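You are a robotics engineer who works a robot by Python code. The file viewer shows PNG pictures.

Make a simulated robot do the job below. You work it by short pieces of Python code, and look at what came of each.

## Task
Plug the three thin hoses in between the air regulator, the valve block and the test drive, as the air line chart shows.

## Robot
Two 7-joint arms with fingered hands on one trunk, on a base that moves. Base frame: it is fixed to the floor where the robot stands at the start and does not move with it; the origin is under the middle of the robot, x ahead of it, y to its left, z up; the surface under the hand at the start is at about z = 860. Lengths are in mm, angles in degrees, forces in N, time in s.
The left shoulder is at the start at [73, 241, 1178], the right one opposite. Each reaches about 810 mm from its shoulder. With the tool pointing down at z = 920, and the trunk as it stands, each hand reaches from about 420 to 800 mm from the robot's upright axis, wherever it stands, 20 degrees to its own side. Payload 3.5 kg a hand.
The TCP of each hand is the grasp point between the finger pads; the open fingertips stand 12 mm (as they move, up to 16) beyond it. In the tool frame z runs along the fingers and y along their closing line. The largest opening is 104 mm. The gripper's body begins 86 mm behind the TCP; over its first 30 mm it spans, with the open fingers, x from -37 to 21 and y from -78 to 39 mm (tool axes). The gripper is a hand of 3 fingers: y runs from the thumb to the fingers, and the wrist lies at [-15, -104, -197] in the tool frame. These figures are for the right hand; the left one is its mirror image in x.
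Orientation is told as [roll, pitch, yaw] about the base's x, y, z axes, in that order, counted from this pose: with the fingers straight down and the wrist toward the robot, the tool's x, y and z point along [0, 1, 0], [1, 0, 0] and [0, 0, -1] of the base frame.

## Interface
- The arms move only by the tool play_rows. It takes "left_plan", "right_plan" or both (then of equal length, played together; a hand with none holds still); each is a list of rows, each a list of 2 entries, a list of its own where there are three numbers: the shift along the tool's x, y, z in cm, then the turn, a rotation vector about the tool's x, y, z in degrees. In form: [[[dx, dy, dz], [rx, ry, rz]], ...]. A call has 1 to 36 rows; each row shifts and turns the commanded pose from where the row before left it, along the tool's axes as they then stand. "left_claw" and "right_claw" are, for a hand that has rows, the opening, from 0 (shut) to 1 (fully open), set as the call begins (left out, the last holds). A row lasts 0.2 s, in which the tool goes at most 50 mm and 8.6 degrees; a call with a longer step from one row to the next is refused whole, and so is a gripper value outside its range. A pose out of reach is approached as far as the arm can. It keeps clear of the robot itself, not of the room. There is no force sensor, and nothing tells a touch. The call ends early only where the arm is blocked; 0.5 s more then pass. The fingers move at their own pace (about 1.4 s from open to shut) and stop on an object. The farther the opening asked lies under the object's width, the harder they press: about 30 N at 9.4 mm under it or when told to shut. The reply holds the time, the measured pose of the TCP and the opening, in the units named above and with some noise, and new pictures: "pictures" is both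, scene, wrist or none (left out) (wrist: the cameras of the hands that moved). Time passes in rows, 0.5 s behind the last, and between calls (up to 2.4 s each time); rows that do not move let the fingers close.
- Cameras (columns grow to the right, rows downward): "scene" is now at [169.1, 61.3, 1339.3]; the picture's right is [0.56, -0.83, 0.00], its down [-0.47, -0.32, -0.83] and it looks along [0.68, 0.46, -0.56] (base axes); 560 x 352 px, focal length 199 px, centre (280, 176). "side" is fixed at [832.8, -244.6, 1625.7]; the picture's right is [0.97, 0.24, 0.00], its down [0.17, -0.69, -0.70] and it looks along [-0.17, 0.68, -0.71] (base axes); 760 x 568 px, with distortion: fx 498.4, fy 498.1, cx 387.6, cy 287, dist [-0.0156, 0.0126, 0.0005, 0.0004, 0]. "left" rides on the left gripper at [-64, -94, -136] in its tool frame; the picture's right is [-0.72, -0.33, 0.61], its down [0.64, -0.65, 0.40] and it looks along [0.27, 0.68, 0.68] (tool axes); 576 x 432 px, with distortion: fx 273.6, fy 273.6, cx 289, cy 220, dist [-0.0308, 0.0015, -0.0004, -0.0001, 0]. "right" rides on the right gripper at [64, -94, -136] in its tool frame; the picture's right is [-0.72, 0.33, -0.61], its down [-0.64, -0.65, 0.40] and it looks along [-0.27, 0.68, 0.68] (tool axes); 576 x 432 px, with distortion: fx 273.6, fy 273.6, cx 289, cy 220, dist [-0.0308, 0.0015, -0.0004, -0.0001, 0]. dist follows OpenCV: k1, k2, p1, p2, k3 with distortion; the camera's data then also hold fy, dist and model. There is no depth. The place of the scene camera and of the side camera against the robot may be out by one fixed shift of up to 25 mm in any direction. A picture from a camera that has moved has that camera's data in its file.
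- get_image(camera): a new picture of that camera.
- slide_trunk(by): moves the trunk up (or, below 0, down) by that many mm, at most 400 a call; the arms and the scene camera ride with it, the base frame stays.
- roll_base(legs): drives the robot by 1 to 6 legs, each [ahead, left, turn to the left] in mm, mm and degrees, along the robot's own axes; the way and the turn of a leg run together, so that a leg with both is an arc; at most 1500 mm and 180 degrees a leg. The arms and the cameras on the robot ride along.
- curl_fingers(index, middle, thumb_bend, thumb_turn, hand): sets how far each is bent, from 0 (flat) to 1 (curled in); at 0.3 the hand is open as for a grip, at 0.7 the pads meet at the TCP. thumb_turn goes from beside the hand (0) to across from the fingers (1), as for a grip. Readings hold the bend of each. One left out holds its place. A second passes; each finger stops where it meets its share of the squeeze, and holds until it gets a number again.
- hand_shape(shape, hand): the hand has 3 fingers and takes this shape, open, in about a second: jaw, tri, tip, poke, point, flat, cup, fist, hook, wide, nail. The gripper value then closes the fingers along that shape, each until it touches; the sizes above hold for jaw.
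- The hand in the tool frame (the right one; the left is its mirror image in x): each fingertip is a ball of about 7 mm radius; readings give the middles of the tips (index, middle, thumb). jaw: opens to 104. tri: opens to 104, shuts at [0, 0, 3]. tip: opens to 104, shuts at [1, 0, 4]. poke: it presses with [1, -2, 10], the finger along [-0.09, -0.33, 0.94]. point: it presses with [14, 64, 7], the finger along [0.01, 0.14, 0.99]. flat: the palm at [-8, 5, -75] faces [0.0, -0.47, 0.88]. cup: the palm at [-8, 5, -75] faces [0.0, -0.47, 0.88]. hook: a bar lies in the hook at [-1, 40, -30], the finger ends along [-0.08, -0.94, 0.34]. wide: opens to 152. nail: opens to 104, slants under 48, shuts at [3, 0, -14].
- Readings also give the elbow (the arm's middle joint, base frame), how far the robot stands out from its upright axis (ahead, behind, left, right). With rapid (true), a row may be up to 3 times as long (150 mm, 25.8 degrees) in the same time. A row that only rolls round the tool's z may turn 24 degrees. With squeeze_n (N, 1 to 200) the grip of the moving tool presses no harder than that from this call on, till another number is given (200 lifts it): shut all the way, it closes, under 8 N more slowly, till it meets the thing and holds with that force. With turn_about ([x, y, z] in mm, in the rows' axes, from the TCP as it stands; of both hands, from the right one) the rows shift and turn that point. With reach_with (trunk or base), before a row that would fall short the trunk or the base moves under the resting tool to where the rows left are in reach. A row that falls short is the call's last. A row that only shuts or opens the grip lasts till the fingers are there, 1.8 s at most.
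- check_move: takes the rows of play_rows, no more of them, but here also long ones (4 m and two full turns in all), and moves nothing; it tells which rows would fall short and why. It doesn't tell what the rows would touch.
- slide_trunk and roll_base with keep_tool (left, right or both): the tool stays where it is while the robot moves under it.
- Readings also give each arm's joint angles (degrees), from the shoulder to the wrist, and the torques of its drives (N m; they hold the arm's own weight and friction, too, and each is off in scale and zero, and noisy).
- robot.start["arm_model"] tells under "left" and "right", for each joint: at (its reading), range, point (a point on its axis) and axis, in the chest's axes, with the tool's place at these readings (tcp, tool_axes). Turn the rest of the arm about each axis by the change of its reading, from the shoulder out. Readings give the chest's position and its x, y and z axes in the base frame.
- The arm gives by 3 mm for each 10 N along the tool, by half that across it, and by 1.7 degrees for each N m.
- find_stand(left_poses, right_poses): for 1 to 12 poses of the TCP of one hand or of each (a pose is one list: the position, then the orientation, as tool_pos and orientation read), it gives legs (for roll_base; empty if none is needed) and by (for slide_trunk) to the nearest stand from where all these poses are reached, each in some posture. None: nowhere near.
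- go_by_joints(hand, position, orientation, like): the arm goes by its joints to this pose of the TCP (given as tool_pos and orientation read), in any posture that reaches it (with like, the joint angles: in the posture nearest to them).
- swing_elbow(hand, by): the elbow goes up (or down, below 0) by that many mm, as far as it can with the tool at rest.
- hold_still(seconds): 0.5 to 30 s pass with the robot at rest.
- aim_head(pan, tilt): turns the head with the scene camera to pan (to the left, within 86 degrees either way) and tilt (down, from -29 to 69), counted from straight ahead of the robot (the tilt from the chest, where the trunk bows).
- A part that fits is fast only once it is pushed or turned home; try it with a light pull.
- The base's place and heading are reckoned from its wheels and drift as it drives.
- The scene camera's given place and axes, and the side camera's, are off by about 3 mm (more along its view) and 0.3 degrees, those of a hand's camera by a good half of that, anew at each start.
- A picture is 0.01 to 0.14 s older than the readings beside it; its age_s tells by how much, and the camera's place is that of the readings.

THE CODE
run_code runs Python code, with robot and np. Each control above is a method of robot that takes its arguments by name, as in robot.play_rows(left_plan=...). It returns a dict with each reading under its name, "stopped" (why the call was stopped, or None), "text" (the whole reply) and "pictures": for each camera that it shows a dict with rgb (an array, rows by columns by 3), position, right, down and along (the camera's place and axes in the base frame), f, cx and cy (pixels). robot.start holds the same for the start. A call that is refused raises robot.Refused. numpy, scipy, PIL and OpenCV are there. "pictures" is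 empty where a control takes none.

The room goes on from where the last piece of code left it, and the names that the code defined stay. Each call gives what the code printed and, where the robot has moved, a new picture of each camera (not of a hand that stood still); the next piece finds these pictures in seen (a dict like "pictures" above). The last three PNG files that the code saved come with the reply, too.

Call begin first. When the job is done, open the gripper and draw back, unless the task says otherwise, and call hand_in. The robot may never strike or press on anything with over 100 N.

Request:
begin()

```text
The code runs in /workdir/runs/start0.
clock: 0.0
left_tool_pos: [388.3, 415.4, 1227.3]
left_orientation: [0.1, 0.0, 0.0]
left_gripper_width: 103.6
left_shape: jaw
left_bend: [0.3, 0.3, 0.3, 0.97]
left_fingertips: [[-5.6, 59.1, 2.8], [10.9, 58.5, 3.8], [-0.7, -58.8, 2.4]]
left_joint angles: [89.5, 74.6, -22.1, 111.4, 87.5, -115.2, 29.4]
left_joint torques: [6.14, 0.85, 3.53, -0.7, -0.24, 0.48, 0.05]
left_elbow: [166.6, 525.0, 1189.6]
right_tool_pos: [465.6, 76.7, 1224.6]
right_orientation: [-0.2, 0.0, 0.0]
right_gripper_width: 103.4
right_shape: jaw
right_bend: [0.3, 0.3, 0.3, 0.97]
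right_fingertips: [[6.1, 57.6, 3.3], [-11.3, 58.8, 4.0], [0.0, -59.5, 2.2]]
right_joint angles: [125.2, -3.0, -72.8, 79.1, -103.9, 105.1, -101.3]
right_joint torques: [11.74, 2.57, 4.38, -0.21, -0.7, -0.25, -0.03]
right_elbow: [339.5, -196.9, 1323.4]
trunk travel left (down, up): [-275.0, 479.0]
robot x, y, heading: [0.2, 2.0, 0.1]
stands out: [542.0, 240.0, 599.0, 297.0]
chest position: [53.5, -0.2, 1181.6]
chest axes: [[0.989, 0.0, -0.1482], [0.0, 1.0, 0.0], [0.1482, 0.0, 0.989]]
head pan, tilt: [34.2, 34.3]
at 0 s; pictures: scene, right, left, side
```

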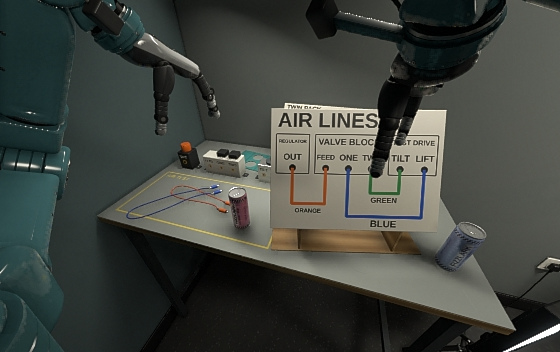

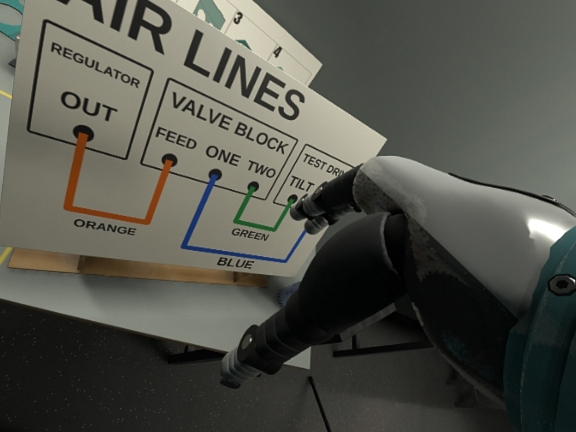

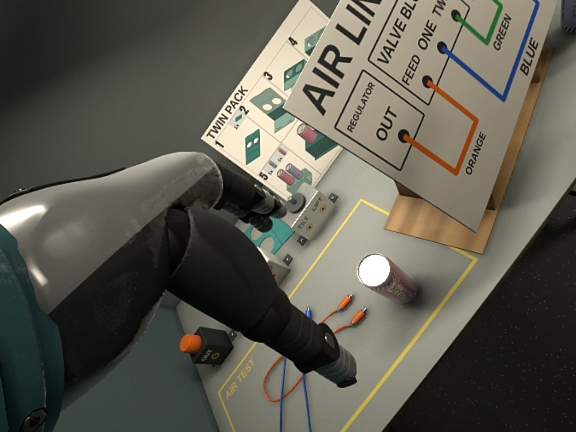

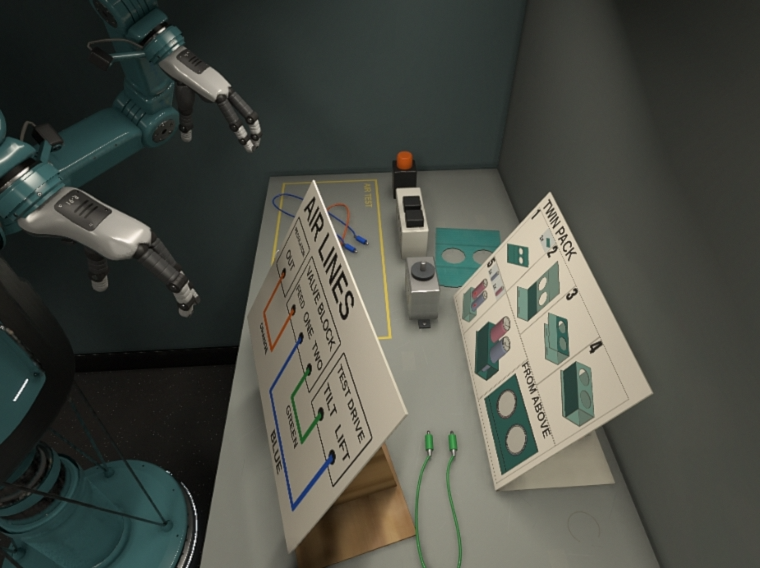

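```python
import numpy as np, cv2, json
from PIL import Image
s=robot.start
print(s.keys())
for k,v in s['pictures'].items():
    print(k,{a:(b if a!='rgb' else b.shape) for a,b in v.items()})
print(json.dumps(s['arm_model'],default=str))
def save(name,im,scale=2,box=None):
    if isinstance(im,dict): im=im['rgb']
    if box: im=im[box[1]:box[3],box[0]:box[2]]
    im=cv2.resize(np.ascontiguousarray(im),None,fx=scale,fy=scale,interpolation=cv2.INTER_CUBIC)
    Image.fromarray(im).save(name)
save('a.png',s['pictures']['side'],4,(230,130,560,380))
save('b.png',s['pictures']['scene'],5,(80,110,330,280))
save('c.png',s['pictures']['left'],4,(150,150,450,432))
```

```text
dict_keys(['stopped', 'text', 'clock', 'left_tool_pos', 'left_orientation', 'left_gripper_width', 'left_shape', 'left_bend', 'left_fingertips', 'left_joint angles', 'left_joint torques', 'left_elbow', 'right_tool_pos', 'right_orientation', 'right_gripper_width', 'right_shape', 'right_bend', 'right_fingertips', 'right_joint angles', 'right_joint torques', 'right_elbow', 'trunk travel left (down, up)', 'robot x, y, heading', 'stands out', 'chest position', 'chest axes', 'head pan, tilt', 'pictures', 'arm_model'])
scene {'position': array([ 169.1,   61.3, 1339.3]), 'right': array([ 0.5616, -0.8274,  0.    ]), 'down': array([-0.4663, -0.3164, -0.8261]), 'along': array([ 0.6836,  0.4639, -0.5635]), 'f': 199.4, 'cx': 280.0, 'cy': 176.0, 'age_s': 0.048, 'rgb': (352, 560, 3)}
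right {'position': array([ 372. ,  141.2, 1359.5]), 'right': array([ 0.3254, -0.7198,  0.6132]), 'down': array([-0.6539, -0.6397, -0.4038]), 'along': array([ 0.683 , -0.2696, -0.6789]), 'f': 273.6, 'cx': 289.0, 'cy': 220.0, 'fy': 273.6, 'dist': array([-0.0308,  0.0015, -0.0004, -0.0001,  0.    ]), 'model': 'radial', 'age_s': 0.044, 'rgb': (432, 576, 3)}
left {'position': array([ 293.8,  350.6, 1362.1]), 'right': array([-0.3273, -0.7194, -0.6127]), 'down': array([-0.6522,  0.6412, -0.4044]), 'along': array([ 0.6837,  0.2672, -0.679 ]), 'f': 273.6, 'cx': 289.0, 'cy': 220.0, 'fy': 273.6, 'dist': array([-0.0308,  0.0015, -0.0004, -0.0001,  0.    ]), 'model': 'radial', 'age_s': 0.053, 'rgb': (432, 576, 3)}
side {'position': array([ 832.8, -244.6, 1625.7]), 'right': array([0.9715, 0.237 , 0.    ]), 'down': array([ 0.1684, -0.6905, -0.7035]), 'along': array([-0.1667,  0.6834, -0.7107]), 'f': 498.4, 'cx': 387.6, 'cy': 287.0, 'fy': 498.1, 'dist': array([-0.0156,  0.0126,  0.0005,  0.0004,  0.    ]), 'model': 'radial', 'age_s': 0.078, 'rgb': (568, 760, 3)}
{"left": {"at": [89.48, 74.59, -22.12, 111.37, 87.53, -115.17, 29.41], "range": [[-66.0, 170.0], [-23.0, 147.0], [-147.0, 147.0], [2.0, 144.0], [-164.0, 164.0], [-115.0, 115.0], [-172.0, 172.0]], "point": [[20.0, 173.5, 0.0], [20.0, 240.5, 0.0], [44.1, 327.7, -0.2], [110.8, 528.4, 25.8], [144.0, 513.5, 112.1], [191.1, 429.4, 275.0], [230.4, 429.4, 236.4]], "axis": [[0.0, -1.0, 0.0], [0.009, 0.0, 1.0], [-0.2658, -0.964, 0.0024], [0.8896, -0.2462, -0.3846], [-0.249, 0.4444, -0.8605], [-0.3441, -0.8711, -0.3504], [-0.7135, 0.0, 0.7007]], "slides": [false, false, false, false, false, false, false], "tcp": [323.7, 414.3, 95.4], "tool_axes": [[0.0, 1.0, 0.0], [0.989, 0.0, 0.1482], [0.1482, 0.0, -0.989]]}, "right": {"at": [125.2, -3.01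, -72.84, 79.09, -103.93, 105.08, -101.32], "range": [[-66.0, 170.0], [-23.0, 147.0], [-147.0, 147.0], [2.0, 144.0], [-164.0, 164.0], [-115.0, 115.0], [-172.0, 172.0]], "point": [[20.0, -173.5, 0.0], [20.0, -240.5, 0.0], [93.8, -235.8, 52.1], [260.1, -197.3, 179.7], [279.5, -116.6, 223.1], [269.5, 62.6, 283.1], [308.8, 62.6, 244.6]], "axis": [[0.0, -1.0, 0.0], [0.5764, 0.0, -0.8172], [0.816, 0.0525, 0.5756], [-0.5381, -0.2947, 0.7897], [-0.0528, 0.9468, 0.3174], [-0.687, 0.1962, -0.6997], [0.7135, -0.0002, -0.7007]], "slides": [false, false, false, false, false, false, false], "tcp": [402.0, 77.7, 103.5], "tool_axes": [[0.0001, 1.0, -0.0002], [0.989, -0.0001, 0.1482], [0.1482, -0.0002, -0.989]]}}
at 0 s; pictures: a.png, b.png, c.png
```

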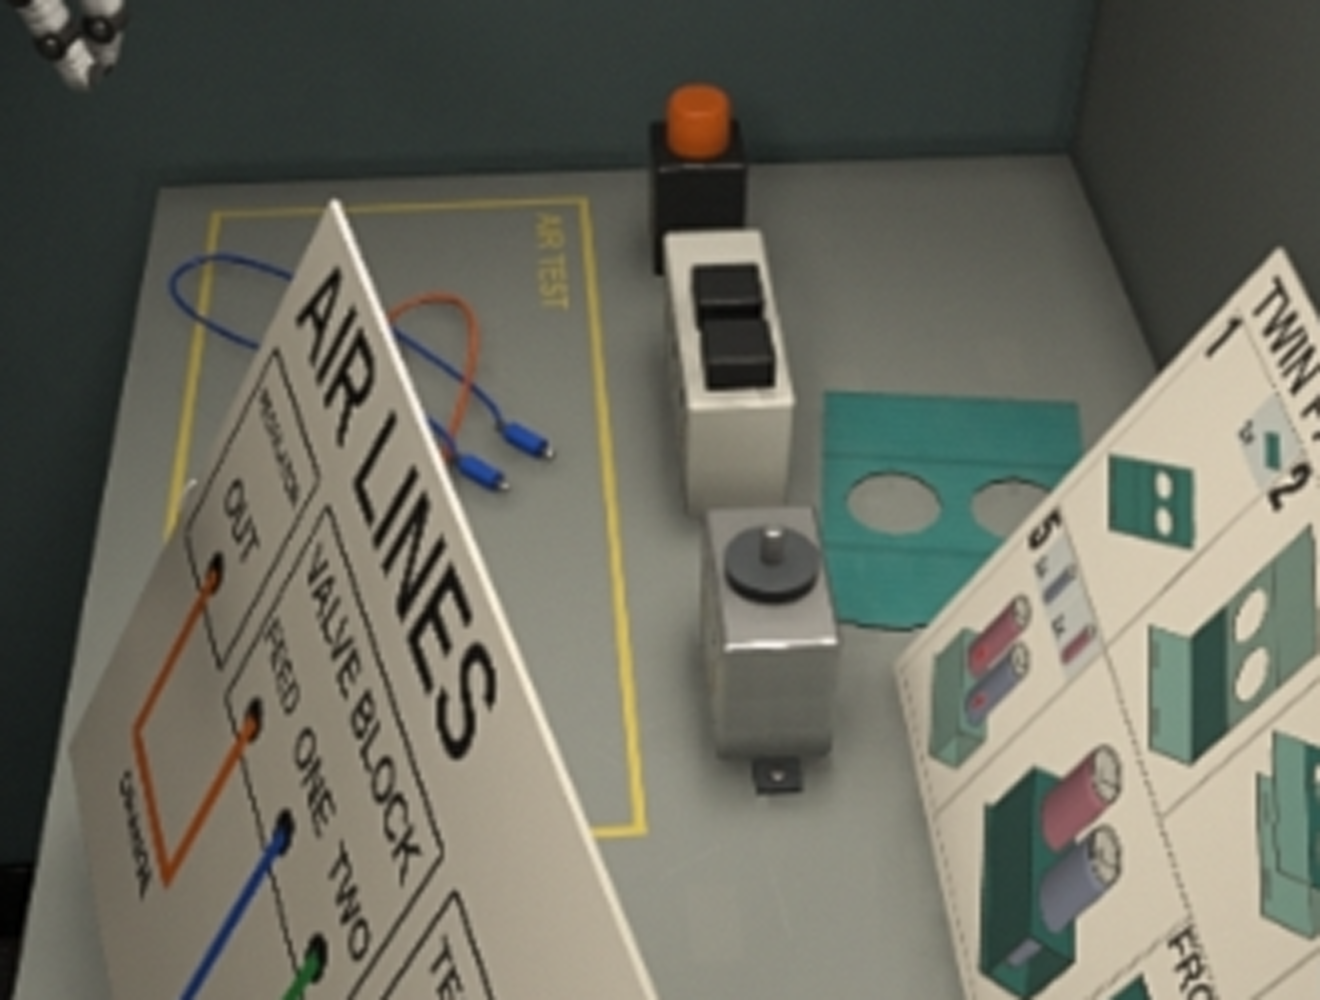

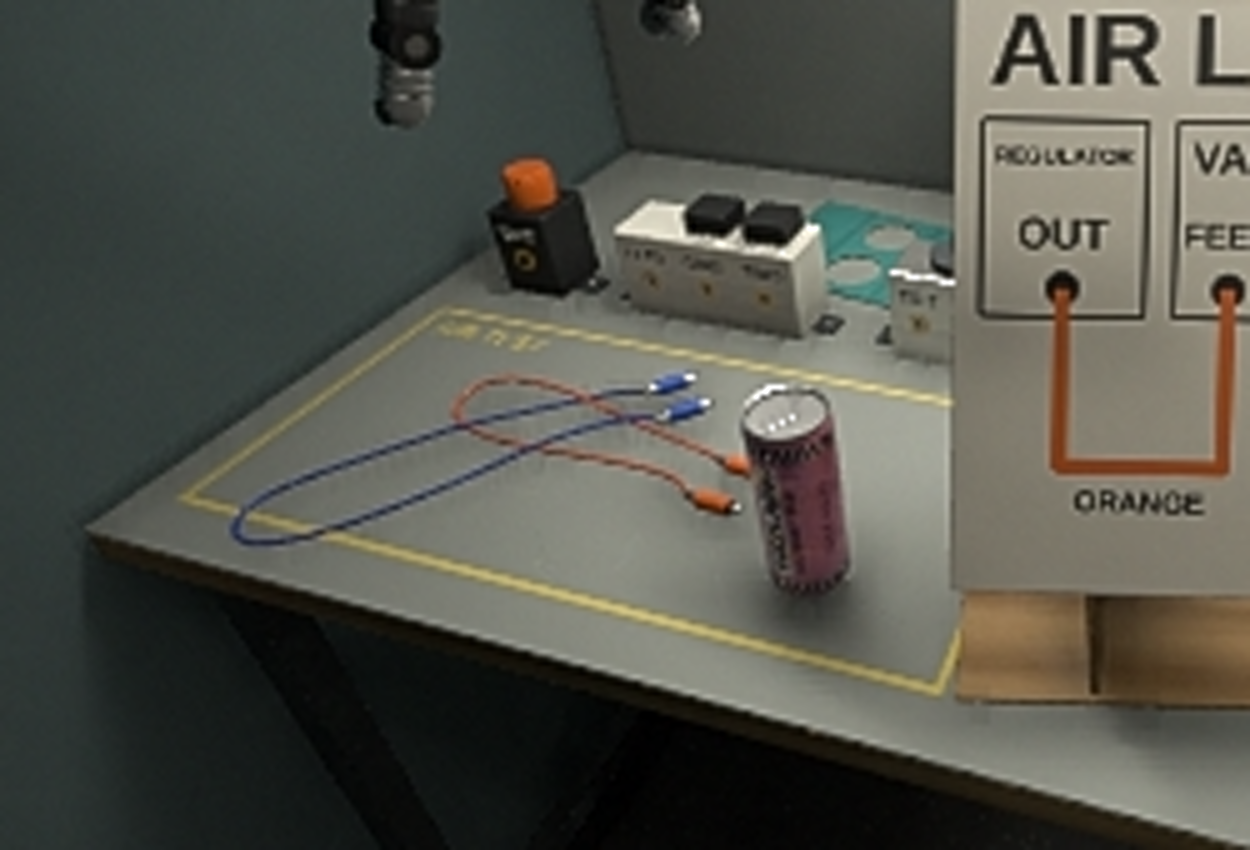

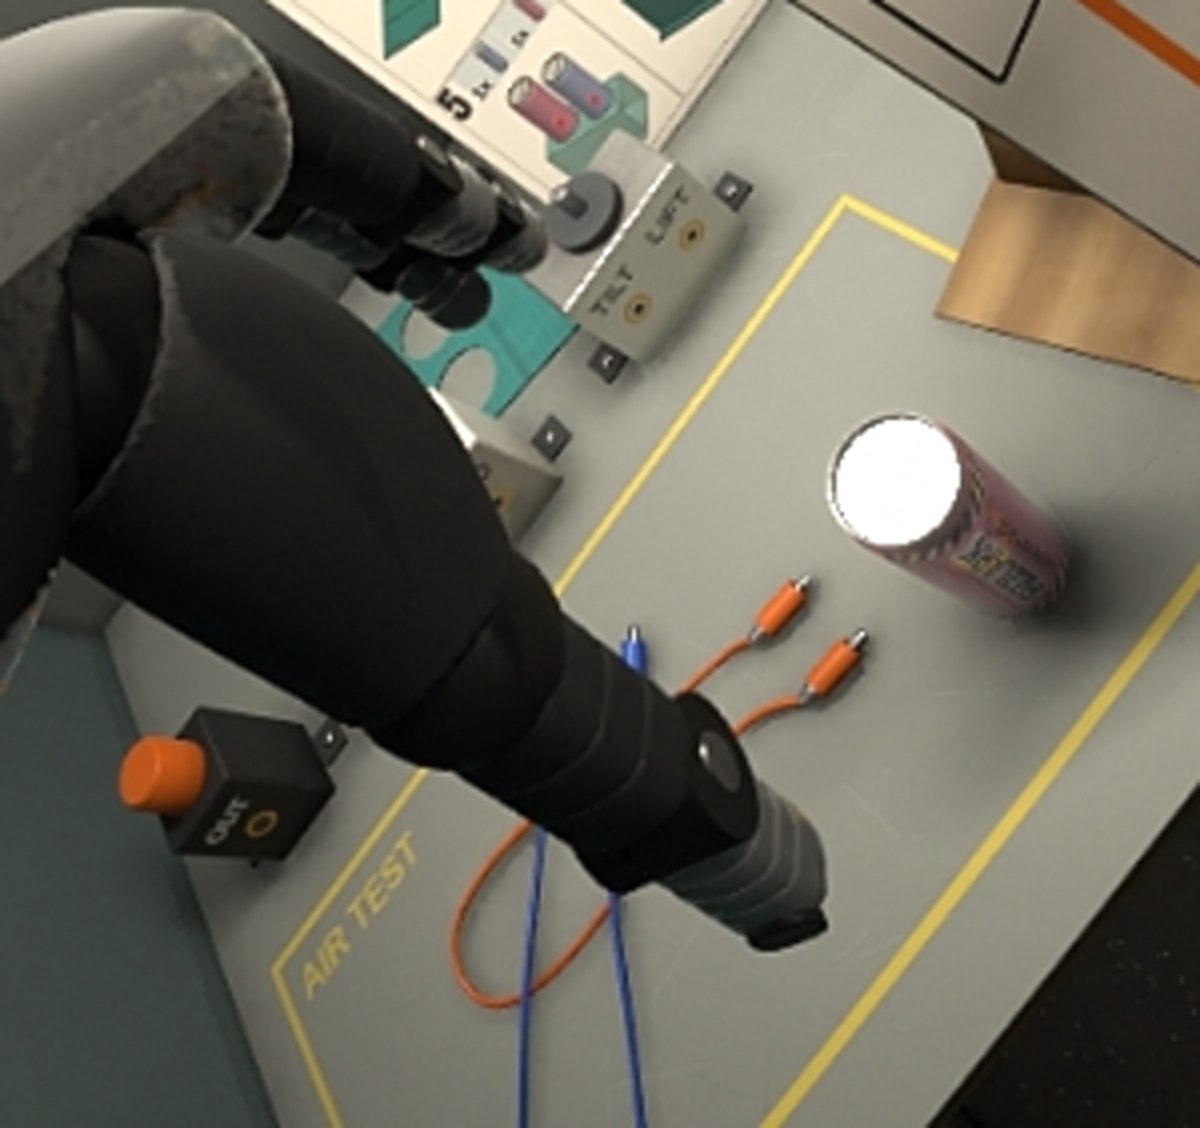

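```python
from scipy.spatial.transform import Rotation as Rot
np.set_printoptions(precision=1,suppress=True,linewidth=160)
def Kd(c):
    K=np.array([[c['f'],0,c['cx']],[0,c.get('fy',c['f']),c['cy']],[0,0,1.]])
    return K,np.array(c.get('dist',np.zeros(5)),float)
def camR(c): return np.stack([c['right'],c['down'],c['along']],1)
def ray(c,uv):
    K,d=Kd(c)
    p=cv2.undistortPoints(np.array([[uv]],float),K,d)[0,0]
    v=camR(c)@np.array([p[0],p[1],1.]); return np.array(c['position'],float),v/np.linalg.norm(v)
def onz(c,uv,z):
    o,v=ray(c,uv); return o+v*(z-o[2])/v[2]
def onplane(c,uv,p,n):
    o,v=ray(c,uv); return o+v*(np.dot(np.array(p)-o,n))/np.dot(v,n)
def proj(c,P):
    K,d=Kd(c); P=np.atleast_2d(np.array(P,float))
    q=(P-c['position'])@camR(c)
    uv,_=cv2.projectPoints(q,np.zeros(3),np.zeros(3),K,d)
    return uv[:,0,:].squeeze()
def tri(obs):
    A=np.zeros((3,3));b=np.zeros(3);rs=[]
    for c,uv in obs:
        o,v=ray(c,uv);M=np.eye(3)-np.outer(v,v);A+=M;b+=M@o;rs.append((o,M))
    P=np.linalg.solve(A,b)
    return P,np.array([np.linalg.norm(M@(P-o)) for o,M in rs])
S0=s['pictures']
sd,sc,lf,rt=S0['side'],S0['scene'],S0['left'],S0['right']
def z4(c,box,k,uv): return (box[0]+(uv[0]+.5)/k-.5,box[1]+(uv[1]+.5)/k-.5)
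fa=lambda uv:z4(None,(230,130),4,uv); fb=lambda uv:z4(None,(80,110),5,uv); fc=lambda uv:z4(None,(150,150),4,uv)
print('yellow corner far left',tri([(sd,fa((585,202))),(sc,fb((443,314))),(lf,fc((277,970)))]))
print('yellow corner far right',tri([(sd,fa((643,830))),(lf,fc((845,202)))]))
print('yellow near left',tri([(sd,fa((217,214))),(sc,fb((186,497)))]))
print('knob',tri([(sd,fa((698,103))),(sc,fb((527,172))),(lf,fc((143,778)))]))
print('OUT',tri([(sc,fb((524,260))),(lf,fc((261,823)))]))
print('TILT',tri([(sc,fb((920,323))),(lf,fc((638,308)))]))
print('can top',tri([(sc,fb((787,412))),(lf,fc((895,480)))]))
for n,uv in dict(tabNL=fa((160,187)),tabFL=fa((1070,155)),tabN=(203,567),tabF=(661,567),g1=(429,442),g2=(452,444),g1b=(423,567),g2b=(461,567),b1=fa((528,441)),b2=fa((480,473)),chartfoot=(300,567),chartfoot2=(415,535),twin1=(497,489),twin2=(613,483),twin3=(455,297)).items():
    print(n,onz(sd,uv,860))
for n,uv in dict(tabNL=(97,216),tabNR=(515,332),can1=(241,225),can2=(450,263),f1=(271,250),f2=(422,255)).items():
    print(n,onz(sc,uv,860))
print('chart TL',tri([(sd,(314,181)),(sc,(271,108)),(lf,(283,106))]))
print('chart TR',tri([(sd,(407,413)),(sc,(447,110)),(rt,(387,139))]))
print('chart BL',tri([(sd,(247,317)),(sc,(271,228)),(lf,(477,231))]))
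print('chart BR',tri([(sd,(290,552)),(sc,(437,232)),(rt,(293,277))]))
print('twin TL',tri([(sd,(550,192)),(sc,(284,103)),(lf,(201,139))]))
```

```text
yellow corner far left (array([518.8, 917.1, 842.1]), array([ 4. ,  6.8, 10.6]))
yellow corner far right (array([692.6, 366.7, 855.4]), array([4.6, 4.6]))
yellow near left (array([272.9, 832.5, 844.4]), array([0.9, 0.9]))
knob (array([607.1, 869. , 961.7]), array([4.2, 5.5, 9.5]))
OUT (array([605. , 908.1, 856.1]), array([5.8, 5.8]))
TILT (array([705.3, 501.6, 883.1]), array([6.9, 6.9]))
can top (array([479. , 418.4, 974.7]), array([5.1, 5.1]))
tabNL [232.2 834.4 860. ]
tabFL [ 842.5 1025.3  860. ]
tabN [ 533.3 -102.5  860. ]
tabF [1152.9   48.8  860. ]
g1 [805.2 157.3 860. ]
g2 [842.7 162.8 860. ]
g1b [830.9 -29.5 860. ]
g2b [882.3 -17.  860. ]
b1 [555.5 630.8 860. ]
b2 [536.1 596.1 860. ]
chartfoot [664.6 -70.2 860. ]
chartfoot2 [811.7   9.1 860. ]
twin1 [921.4 105.  860. ]
twin2 [1096.5  157.1  860. ]
twin3 [799.1 496.6 860. ]
tabNL [218.2 823.6 860. ]
tabNR [ 557.6 -239.3  860. ]
can1 [456.2 404.  860. ]
can2 [ 666.6 -135.6  860. ]
f1 [436.4 272.7 860. ]
f2 [652.7 -73.6 860. ]
chart TL (array([ 572.7,  355.7, 1207.3]), array([ 3.9,  7.8, 10. ]))
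chart TR (array([ 792.8,   -0.6, 1208.5]), array([1. , 7.8, 8.1]))
chart BL (array([445.9, 273.8, 946.4]), array([1.7, 5. , 6.1]))
chart BR (array([666.1, -78.4, 948.7]), array([1.1, 5.9, 6.2]))
twin TL (array([ 938.2,  555.4, 1114.7]), array([ 4.5,  8.2, 10.7]))
at 0 s; pictures: none, as the robot has not moved
```

```python
H={}
for nm,(p,t) in dict(r=(-50,35),rd=(-20,62),l=(80,45)).items():
    r=robot.aim_head(pan=p,tilt=t); H[nm]=r['pictures']['scene']; save(f'h_{nm}.png',H[nm],2)
print(r['text'])
```

```text
clock: 5.5
left_tool_pos: [388.3, 415.4, 1227.3]
left_orientation: [0.1, 0.0, 0.0]
left_gripper_width: 103.6
left_shape: jaw
left_bend: [0.3, 0.3, 0.3, 0.97]
left_fingertips: [[-5.6, 59.1, 2.8], [10.9, 58.5, 3.8], [-0.7, -58.8, 2.4]]
left_joint angles: [89.5, 74.6, -22.1, 111.4, 87.5, -115.2, 29.4]
left_joint torques: [6.18, 0.86, 3.55, -0.67, -0.24, 0.48, 0.03]
left_elbow: [166.6, 525.0, 1189.6]
right_tool_pos: [465.6, 76.7, 1224.6]
right_orientation: [-0.2, 0.0, 0.0]
right_gripper_width: 103.4
right_shape: jaw
right_bend: [0.3, 0.3, 0.3, 0.97]
right_fingertips: [[6.1, 57.6, 3.3], [-11.3, 58.8, 4.0], [0.0, -59.5, 2.2]]
right_joint angles: [125.2, -3.0, -72.8, 79.1, -103.9, 105.1, -101.3]
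right_joint torques: [11.58, 2.41, 4.37, -0.21, -0.69, -0.24, -0.02]
right_elbow: [339.5, -196.9, 1323.4]
trunk travel left (down, up): [-275.0, 479.0]
robot x, y, heading: [0.2, 2.0, 0.1]
stands out: [542.0, 240.0, 599.0, 297.0]
chest position: [53.5, -0.2, 1181.6]
chest axes: [[0.989, 0.0, -0.1482], [0.0, 1.0, 0.0], [0.1482, 0.0, 0.989]]
head pan, tilt: [80.0, 45.0]
at 5 s; pictures: scene, side, h_r.png, h_rd.png, h_l.png
```

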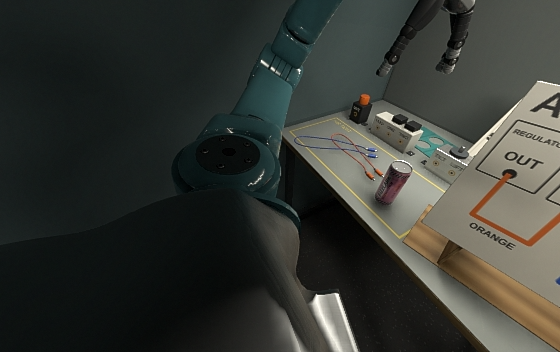

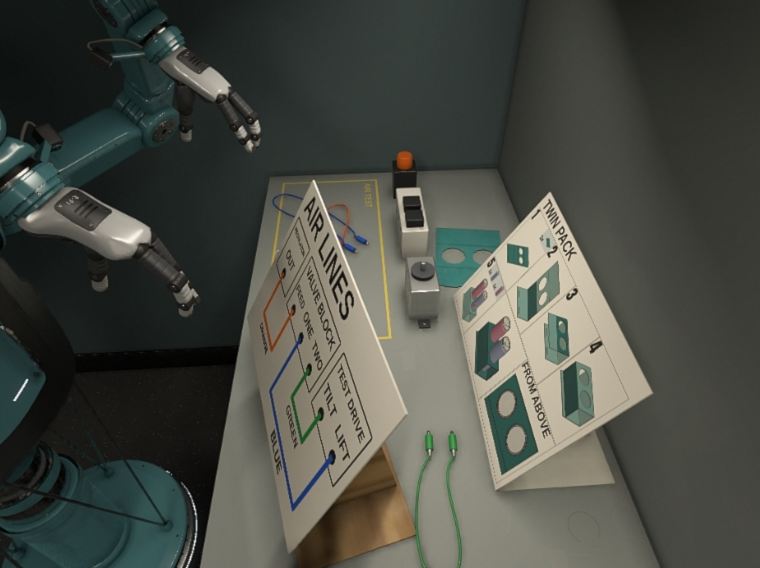

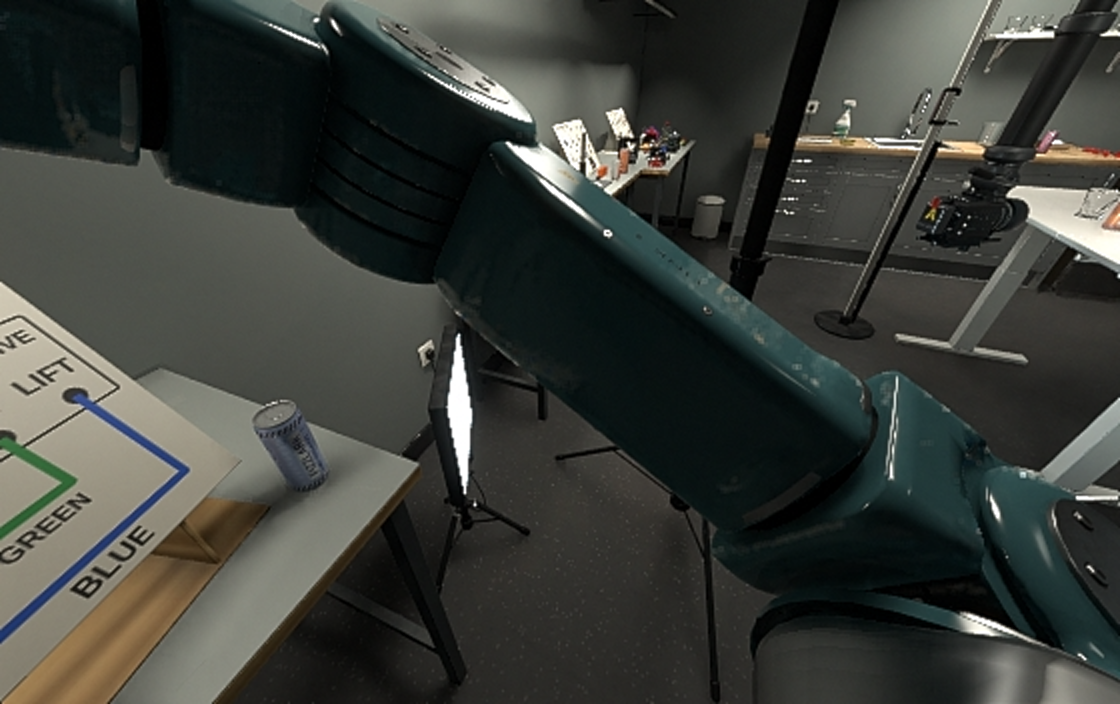

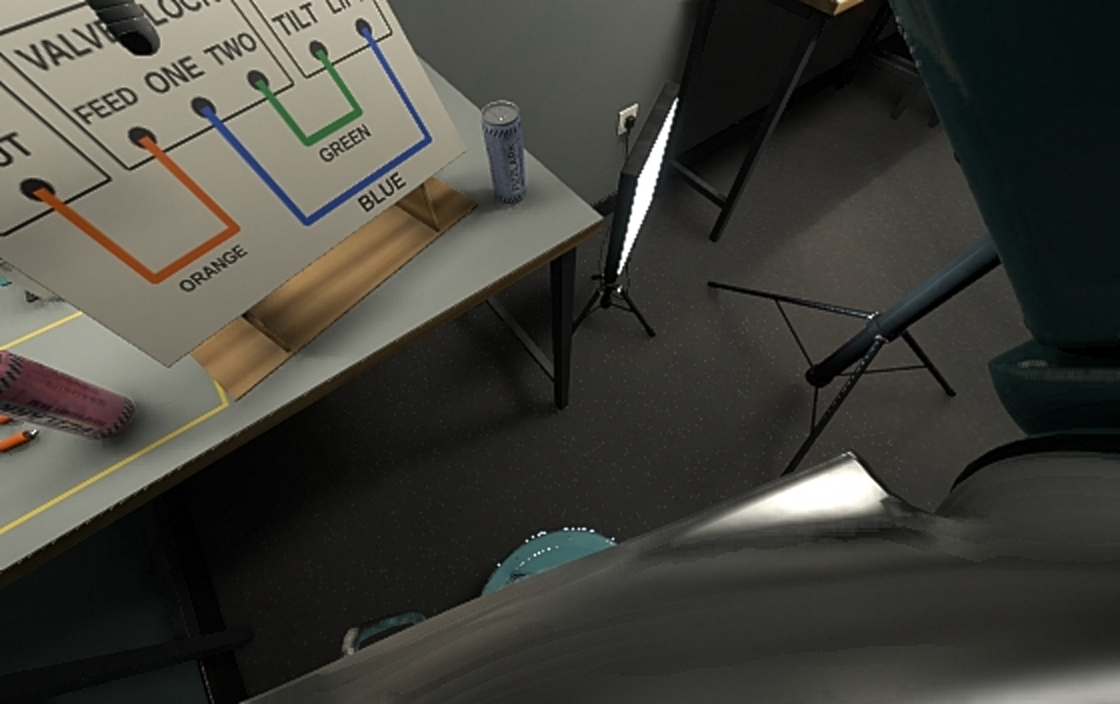

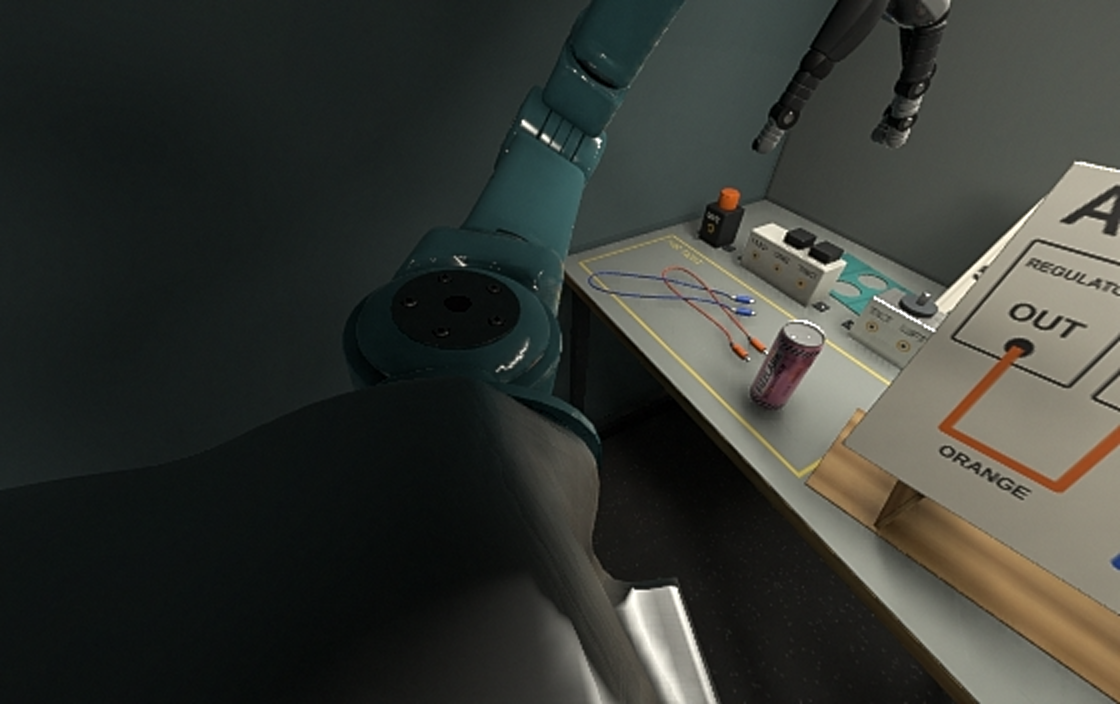

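```python
h2=lambda uv:((uv[0]+.5)/2-.5,(uv[1]+.5)/2-.5)
TH=np.radians(17.7)
U=np.array([np.cos(TH),np.sin(TH),0]);W=np.array([-np.sin(TH),np.cos(TH),0]);Z=np.array([0,0,1.])
TB=np.stack([U,W,Z],1)
def uw(P): return np.array(P)@TB
def xy(q): return TB@np.array(q,float)
for n,uv in dict(tri1=(710,285),tri2=(953,394),lampfoot=(653,334),lampc=(608,297),tabfoot=(561,406),tab2foot=(714,239)).items():
    P=onz(H['rd'],h2(uv),0);print(n,P,uw(P))
for n,uv in dict(tri1=(557,458),tri3=(716,697),lampfoot=(528,533),tabfoot=(457,682)).items():
    P=onz(H['r'],h2(uv),0);print(n,P,uw(P))
for n,uv in dict(NR=(420,467),FR=(160,369),can=(307,480)).items():
    P=onz(H['r'],h2(uv),860);print(n,P,uw(P))
for nm,(p,t) in dict(r2=(-82,40),r3=(-60,-10),r4=(-15,0)).items():
    r=robot.aim_head(pan=p,tilt=t); H[nm]=r['pictures']['scene']; save(f'h_{nm}.png',H[nm],2)
```

```text
tri1 [ 880.2 -933.7    0. ] [  554.6 -1157.1     0. ]
tri2 [  175.6 -1489.1     0. ] [ -285.4 -1472.      0. ]
lampfoot [ 751.6 -615.5    0. ] [ 528.8 -814.9    0. ]
lampc [ 966.4 -523.5    0. ] [ 761.5 -792.5    0. ]
tabfoot [ 600.7 -191.7    0. ] [ 514.  -365.3    0. ]
tab2foot [ 1092.2 -1075.7     0. ] [  713.4 -1356.8     0. ]
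tri1 [ 888. -940.    0.] [  560.2 -1165.4     0. ]
tri3 [  55.  -604.7    0. ] [-131.5 -592.8    0. ]
lampfoot [ 747.9 -616.8    0. ] [ 525. -815.    0.]
tabfoot [ 599.6 -188.1    0. ] [ 514.1 -361.5    0. ]
NR [ 557.4 -245.7  860. ] [ 456.3 -403.5  860. ]
FR [1157.5  -54.2  860. ] [1086.2 -403.5  860. ]
can [ 661.6 -127.9  860. ] [ 591.4 -323.   860. ]
at 11 s; pictures: scene, side, h_r2.png, h_r3.png, h_r4.png
```

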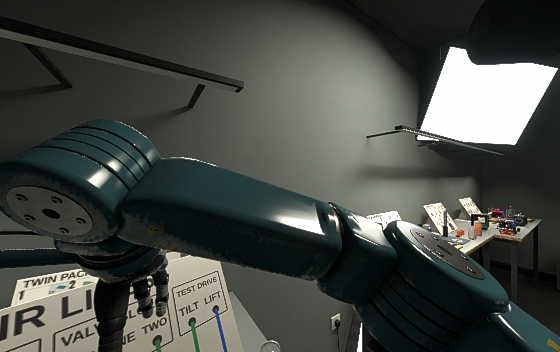

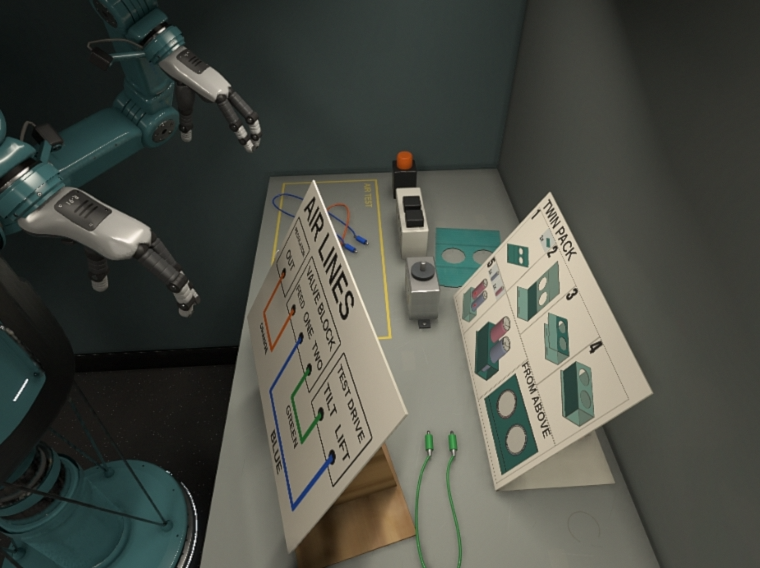

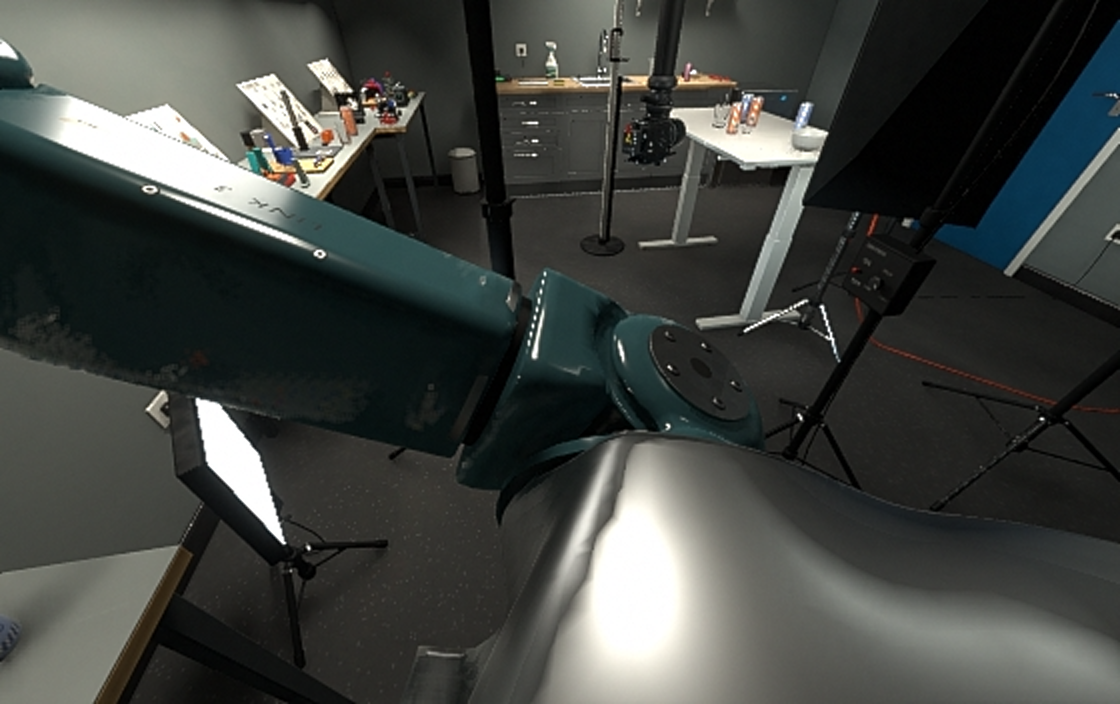

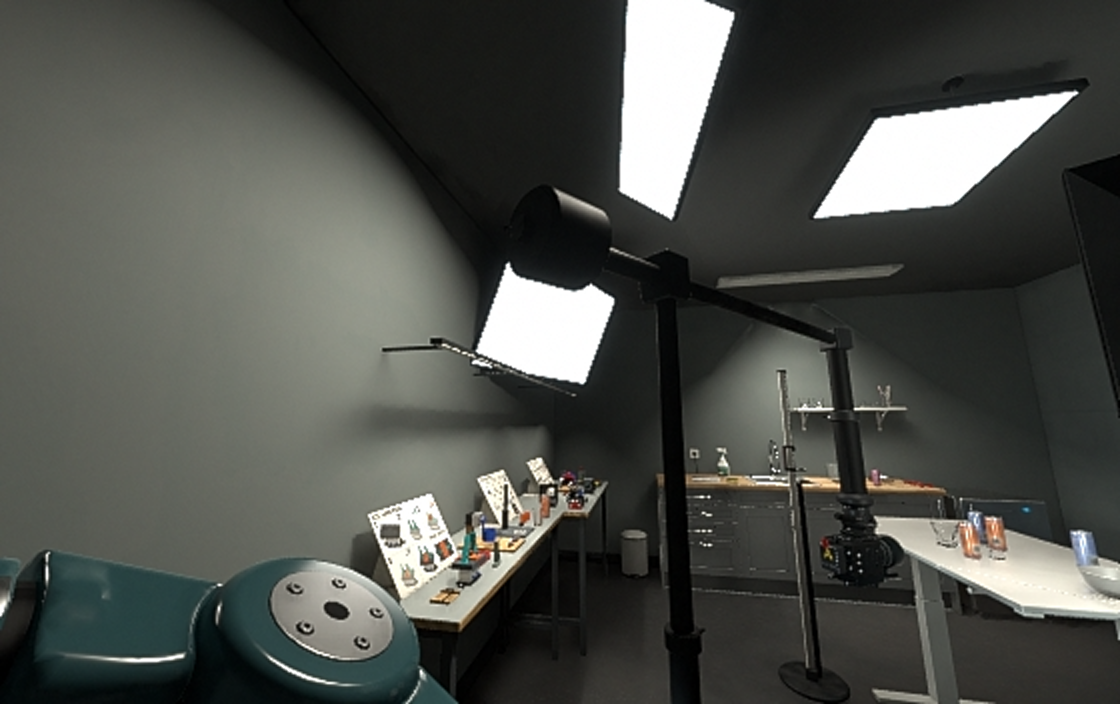

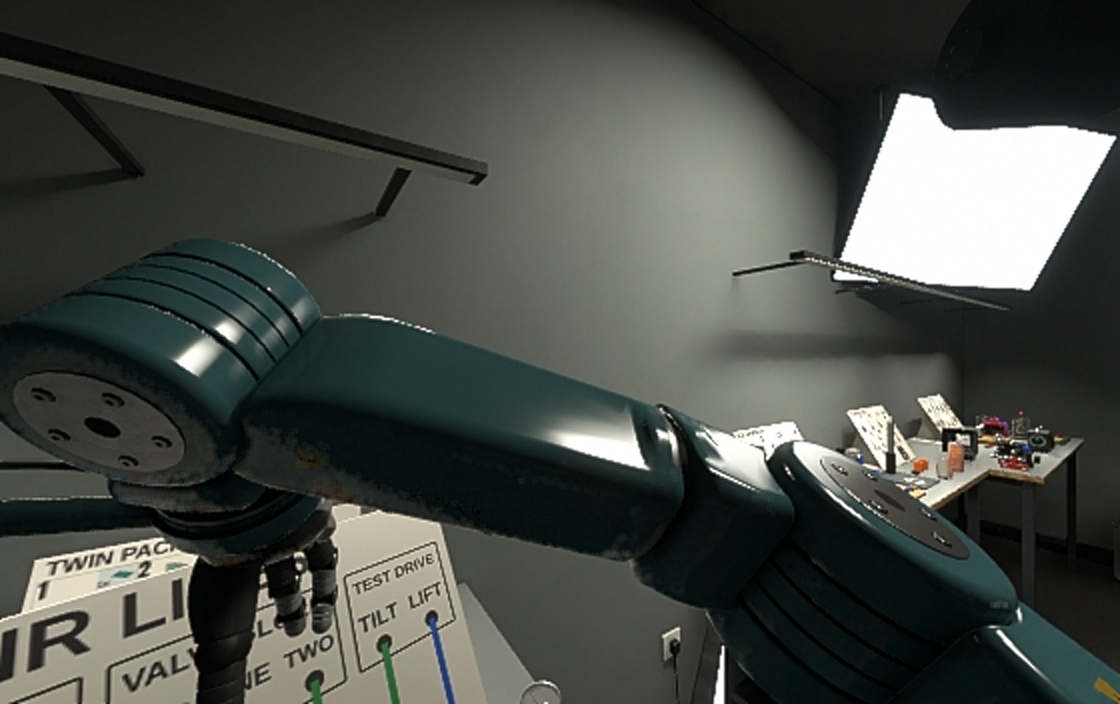

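```python
AM=s['arm_model']
R0=np.array([[0,1,0],[1,0,0],[0,0,-1.]]).T
def o2R(o): return Rot.from_euler('xyz',o,degrees=True).as_matrix()@R0
def R2o(R): return Rot.from_matrix(R@R0.T).as_euler('xyz',degrees=True)
def rv(v): return Rot.from_rotvec(np.radians(np.array(v,float))).as_matrix()
def unit(v): v=np.array(v,float); return v/np.linalg.norm(v)
def ortho(M):
    u,_,vt=np.linalg.svd(M); return u@vt
def rod(a,t):
    K=np.array([[0,-a[2],a[1]],[a[2],0,-a[0]],[-a[1],a[0],0]]); return np.eye(3)+np.sin(t)*K+(1-np.cos(t))*K@K
MD={h:dict(at=np.array(AM[h]['at']),rg=np.array(AM[h]['range']),pt=np.array(AM[h]['point']),ax=np.array([unit(a) for a in AM[h]['axis']]),tcp=np.array(AM[h]['tcp']),R=ortho(np.array(AM[h]['tool_axes']).T)) for h in('left','right')}
def fk(h,q,ch):
    m=MD[h];R=ch[1].copy();t=np.array(ch[0],float);pts=[];axs=[]
    for i in range(7):
        p=R@m['pt'][i]+t;a=R@m['ax'][i];pts.append(p);axs.append(a)
        Q=rod(a,np.radians(q[i]-m['at'][i]));R=Q@R;t=Q@(t-p)+p
    return R@m['tcp']+t,R@m['R'],np.array(pts),np.array(axs)
def chest(r): return np.array(r['chest position']),ortho(np.array(r['chest axes']).T)
ST=[r]
for h in('left','right'):
    p,R,pts,axs=fk(h,r[h+'_joint angles'],chest(r))
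    print(h,p,r[h+'_tool_pos'],R2o(R));print(pts);print((pts-p)@R, axs[6]@R)
    p,R,pts,axs=fk(h,np.zeros(7),(np.zeros(3),np.eye(3)));print('zero',p,pts,axs.round(2),R.round(2))
import inspect
print([m for m in dir(robot) if not m.startswith('_')])
print(robot.check_move(left_plan=[[[0,0,5],[0,0,0]]]))
```

```text
left [ 387.6  414.2 1228.1] [388.3, 415.4, 1227.3] [ 0. -0.  0.]
[[  73.3  173.3 1178.6]
 [  73.3  240.3 1178.6]
 [  97.1  327.5 1174.9]
 [ 166.8  528.2 1190.7]
 [ 212.4  513.3 1271.2]
 [ 283.   429.1 1425.3]
 [ 316.2  429.2 1381.4]]
[[-240.9 -314.5   49.1]
 [-173.9 -314.4   49.2]
 [ -86.7 -290.6   53. ]
 [ 114.  -220.8   37.4]
 [  99.2 -175.2  -43.1]
 [  15.1 -104.5 -197.3]
 [  15.1  -71.4 -153.3]] [-0.  -0.6 -0.8]
zero [ -15.2  225.4 -800.5] [[  20.   173.5    0. ]
 [  20.   240.5    0. ]
 [  20.   240.4  -90.5]
 [  48.7  240.5 -301.6]
 [  20.   240.5 -390.8]
 [  20.   240.5 -580. ]
 [  20.   240.5 -635.1]] [[ 0. -1.  0.]
 [ 1.  0.  0.]
 [-0.  0.  1.]
 [-0. -1.  0.]
 [ 0.  0.  1.]
 [-0. -1.  0.]
 [ 0.  0.  1.]] [[ 0.   0.8 -0.6]
 [ 1.  -0.  -0. ]
 [-0.  -0.6 -0.8]]
right [ 466.2   77.5 1224.5] [465.6, 76.7, 1224.6] [ 0.  0. -0.]
[[  73.3 -173.7 1178.6]
 [  73.3 -240.7 1178.6]
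 [ 154.  -236.  1219.2]
 [ 337.4 -197.6 1320.8]
 [ 362.9 -116.9 1360.9]
 [ 361.9   62.3 1421.8]
 [ 395.    62.3 1377.9]]
[[-251.2 -392.9   46. ]
 [-318.2 -392.9   46. ]
 [-313.5 -312.2    5.4]
 [-275.  -128.9  -96.3]
 [-194.3 -103.3 -136.4]
 [ -15.1 -104.4 -197.2]
 [ -15.1  -71.3 -153.4]] [0.  0.6 0.8]
zero [ -15.3 -225.4 -800.4] [[  20.  -173.5    0. ]
 [  20.  -240.5    0. ]
 [  20.  -240.6  -90.5]
 [  48.7 -240.5 -301.6]
 [  20.  -240.5 -390.8]
 [  20.1 -240.6 -580. ]
 [  20.  -240.6 -635.1]] [[ 0. -1.  0.]
 [-1.  0.  0.]
 [-0. -0. -1.]
 [-0. -1.  0.]
 [-0. -0. -1.]
 [-0. -1.  0.]
 [ 0. -0. -1.]] [[ 0.   0.8 -0.6]
 [ 1.  -0.  -0. ]
 [-0.  -0.6 -0.8]]
['Refused', 'start']
{'stopped': None, 'text': 'every row is in reach\nleft fingertips at the last pose, as now bent (base frame): [[446.0, 408.0, 1174.0], [447.0, 425.0, 1173.0], [329.0, 414.0, 1175.0]]', 'every row is in reach': '', 'left fingertips at the last pose, as now bent (base frame)': [[446.0, 408.0, 1174.0], [447.0, 425.0, 1173.0], [329.0, 414.0, 1175.0]], 'pictures': {}}
at 11 s; pictures: scene, side
```

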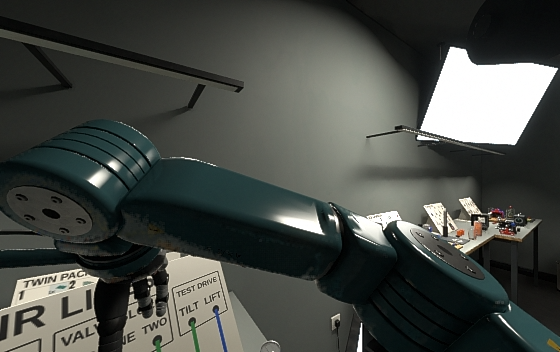

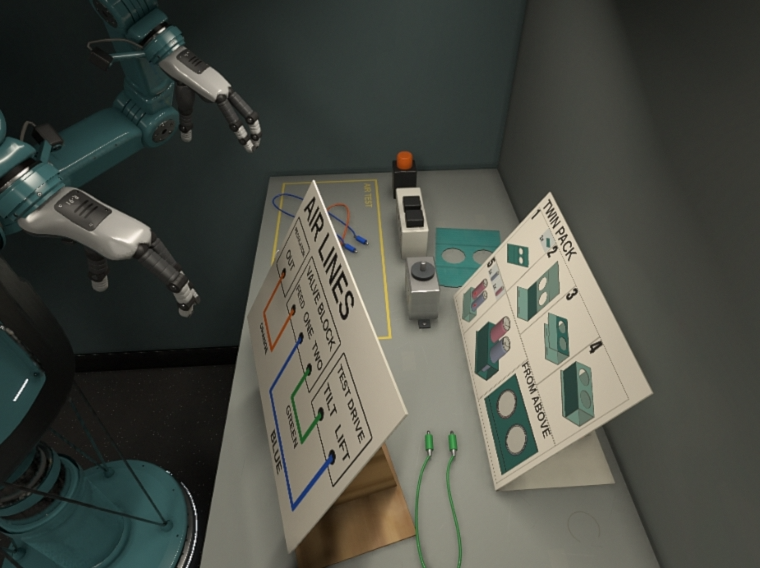

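```python
cur=r
def upd(r):
    global cur
    cur=r
    if r.get('stopped'): print('STOPPED',r['stopped'])
    return r
def pose(h,r=None):
    r=r or cur; return np.array(r[h+'_tool_pos'],float),o2R(r[h+'_orientation'])
def claw(h,v,n=1,**k):
    return upd(robot.play_rows(**{h+'_plan':[[[0,0,0],[0,0,0]]]*n,h+'_claw':float(v)},**k))
def img(c):
    r=robot.get_image(camera=c); 
    if 'left_tool_pos' in r: upd(r)
    p=r['pictures'][c]; 
    return p
ims=[]
for shp in('jaw','tip','nail'):
    upd(robot.hand_shape(shape=shp,hand='left'))
    row=[]
    for v in (0.3,0.11):
        r=claw('left',v)
        print(shp,v,r['left_gripper_width'],r['left_bend'],r['left_fingertips'])
        row.append(img('left')['rgb'][150:400,120:420])
    ims.append(np.vstack(row))
save('a.png',np.hstack(ims),2)
print(robot.get_image(camera='left')['text'])
```

```text
jaw 0.3 31.2 [0.6, 0.59, 0.58, 1.0] [[-6.0, 21.2, 4.3], [11.1, 20.2, 3.0], [0.2, -21.4, 1.3]]
jaw 0.11 11.3 [0.67, 0.66, 0.67, 1.0] [[-6.1, 12.0, 2.9], [10.6, 13.3, 3.8], [0.0, -11.6, 2.0]]
tip 0.3 28.1 [0.6, 0.93, 0.59, 1.0] [[0.1, 20.0, 3.7], [8.9, -4.8, -47.8], [0.1, -21.6, 3.1]]
tip 0.11 12.6 [0.71, 0.95, 0.65, 1.0] [[-1.4, 5.3, 2.3], [8.7, -4.1, -49.9], [-0.5, -8.9, 1.1]]
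nail 0.3 31.4 [0.7, 0.93, 0.5, 1.0] [[-1.7, 23.2, -14.1], [9.3, -3.9, -47.1], [-1.9, -24.4, -15.0]]
nail 0.11 12.1 [0.74, 0.94, 0.5, 1.0] [[-2.5, 10.6, -14.8], [9.8, -4.4, -48.2], [-3.6, -12.9, -16.2]]
taken
at 24 s; pictures: scene, left, side, a.png
```

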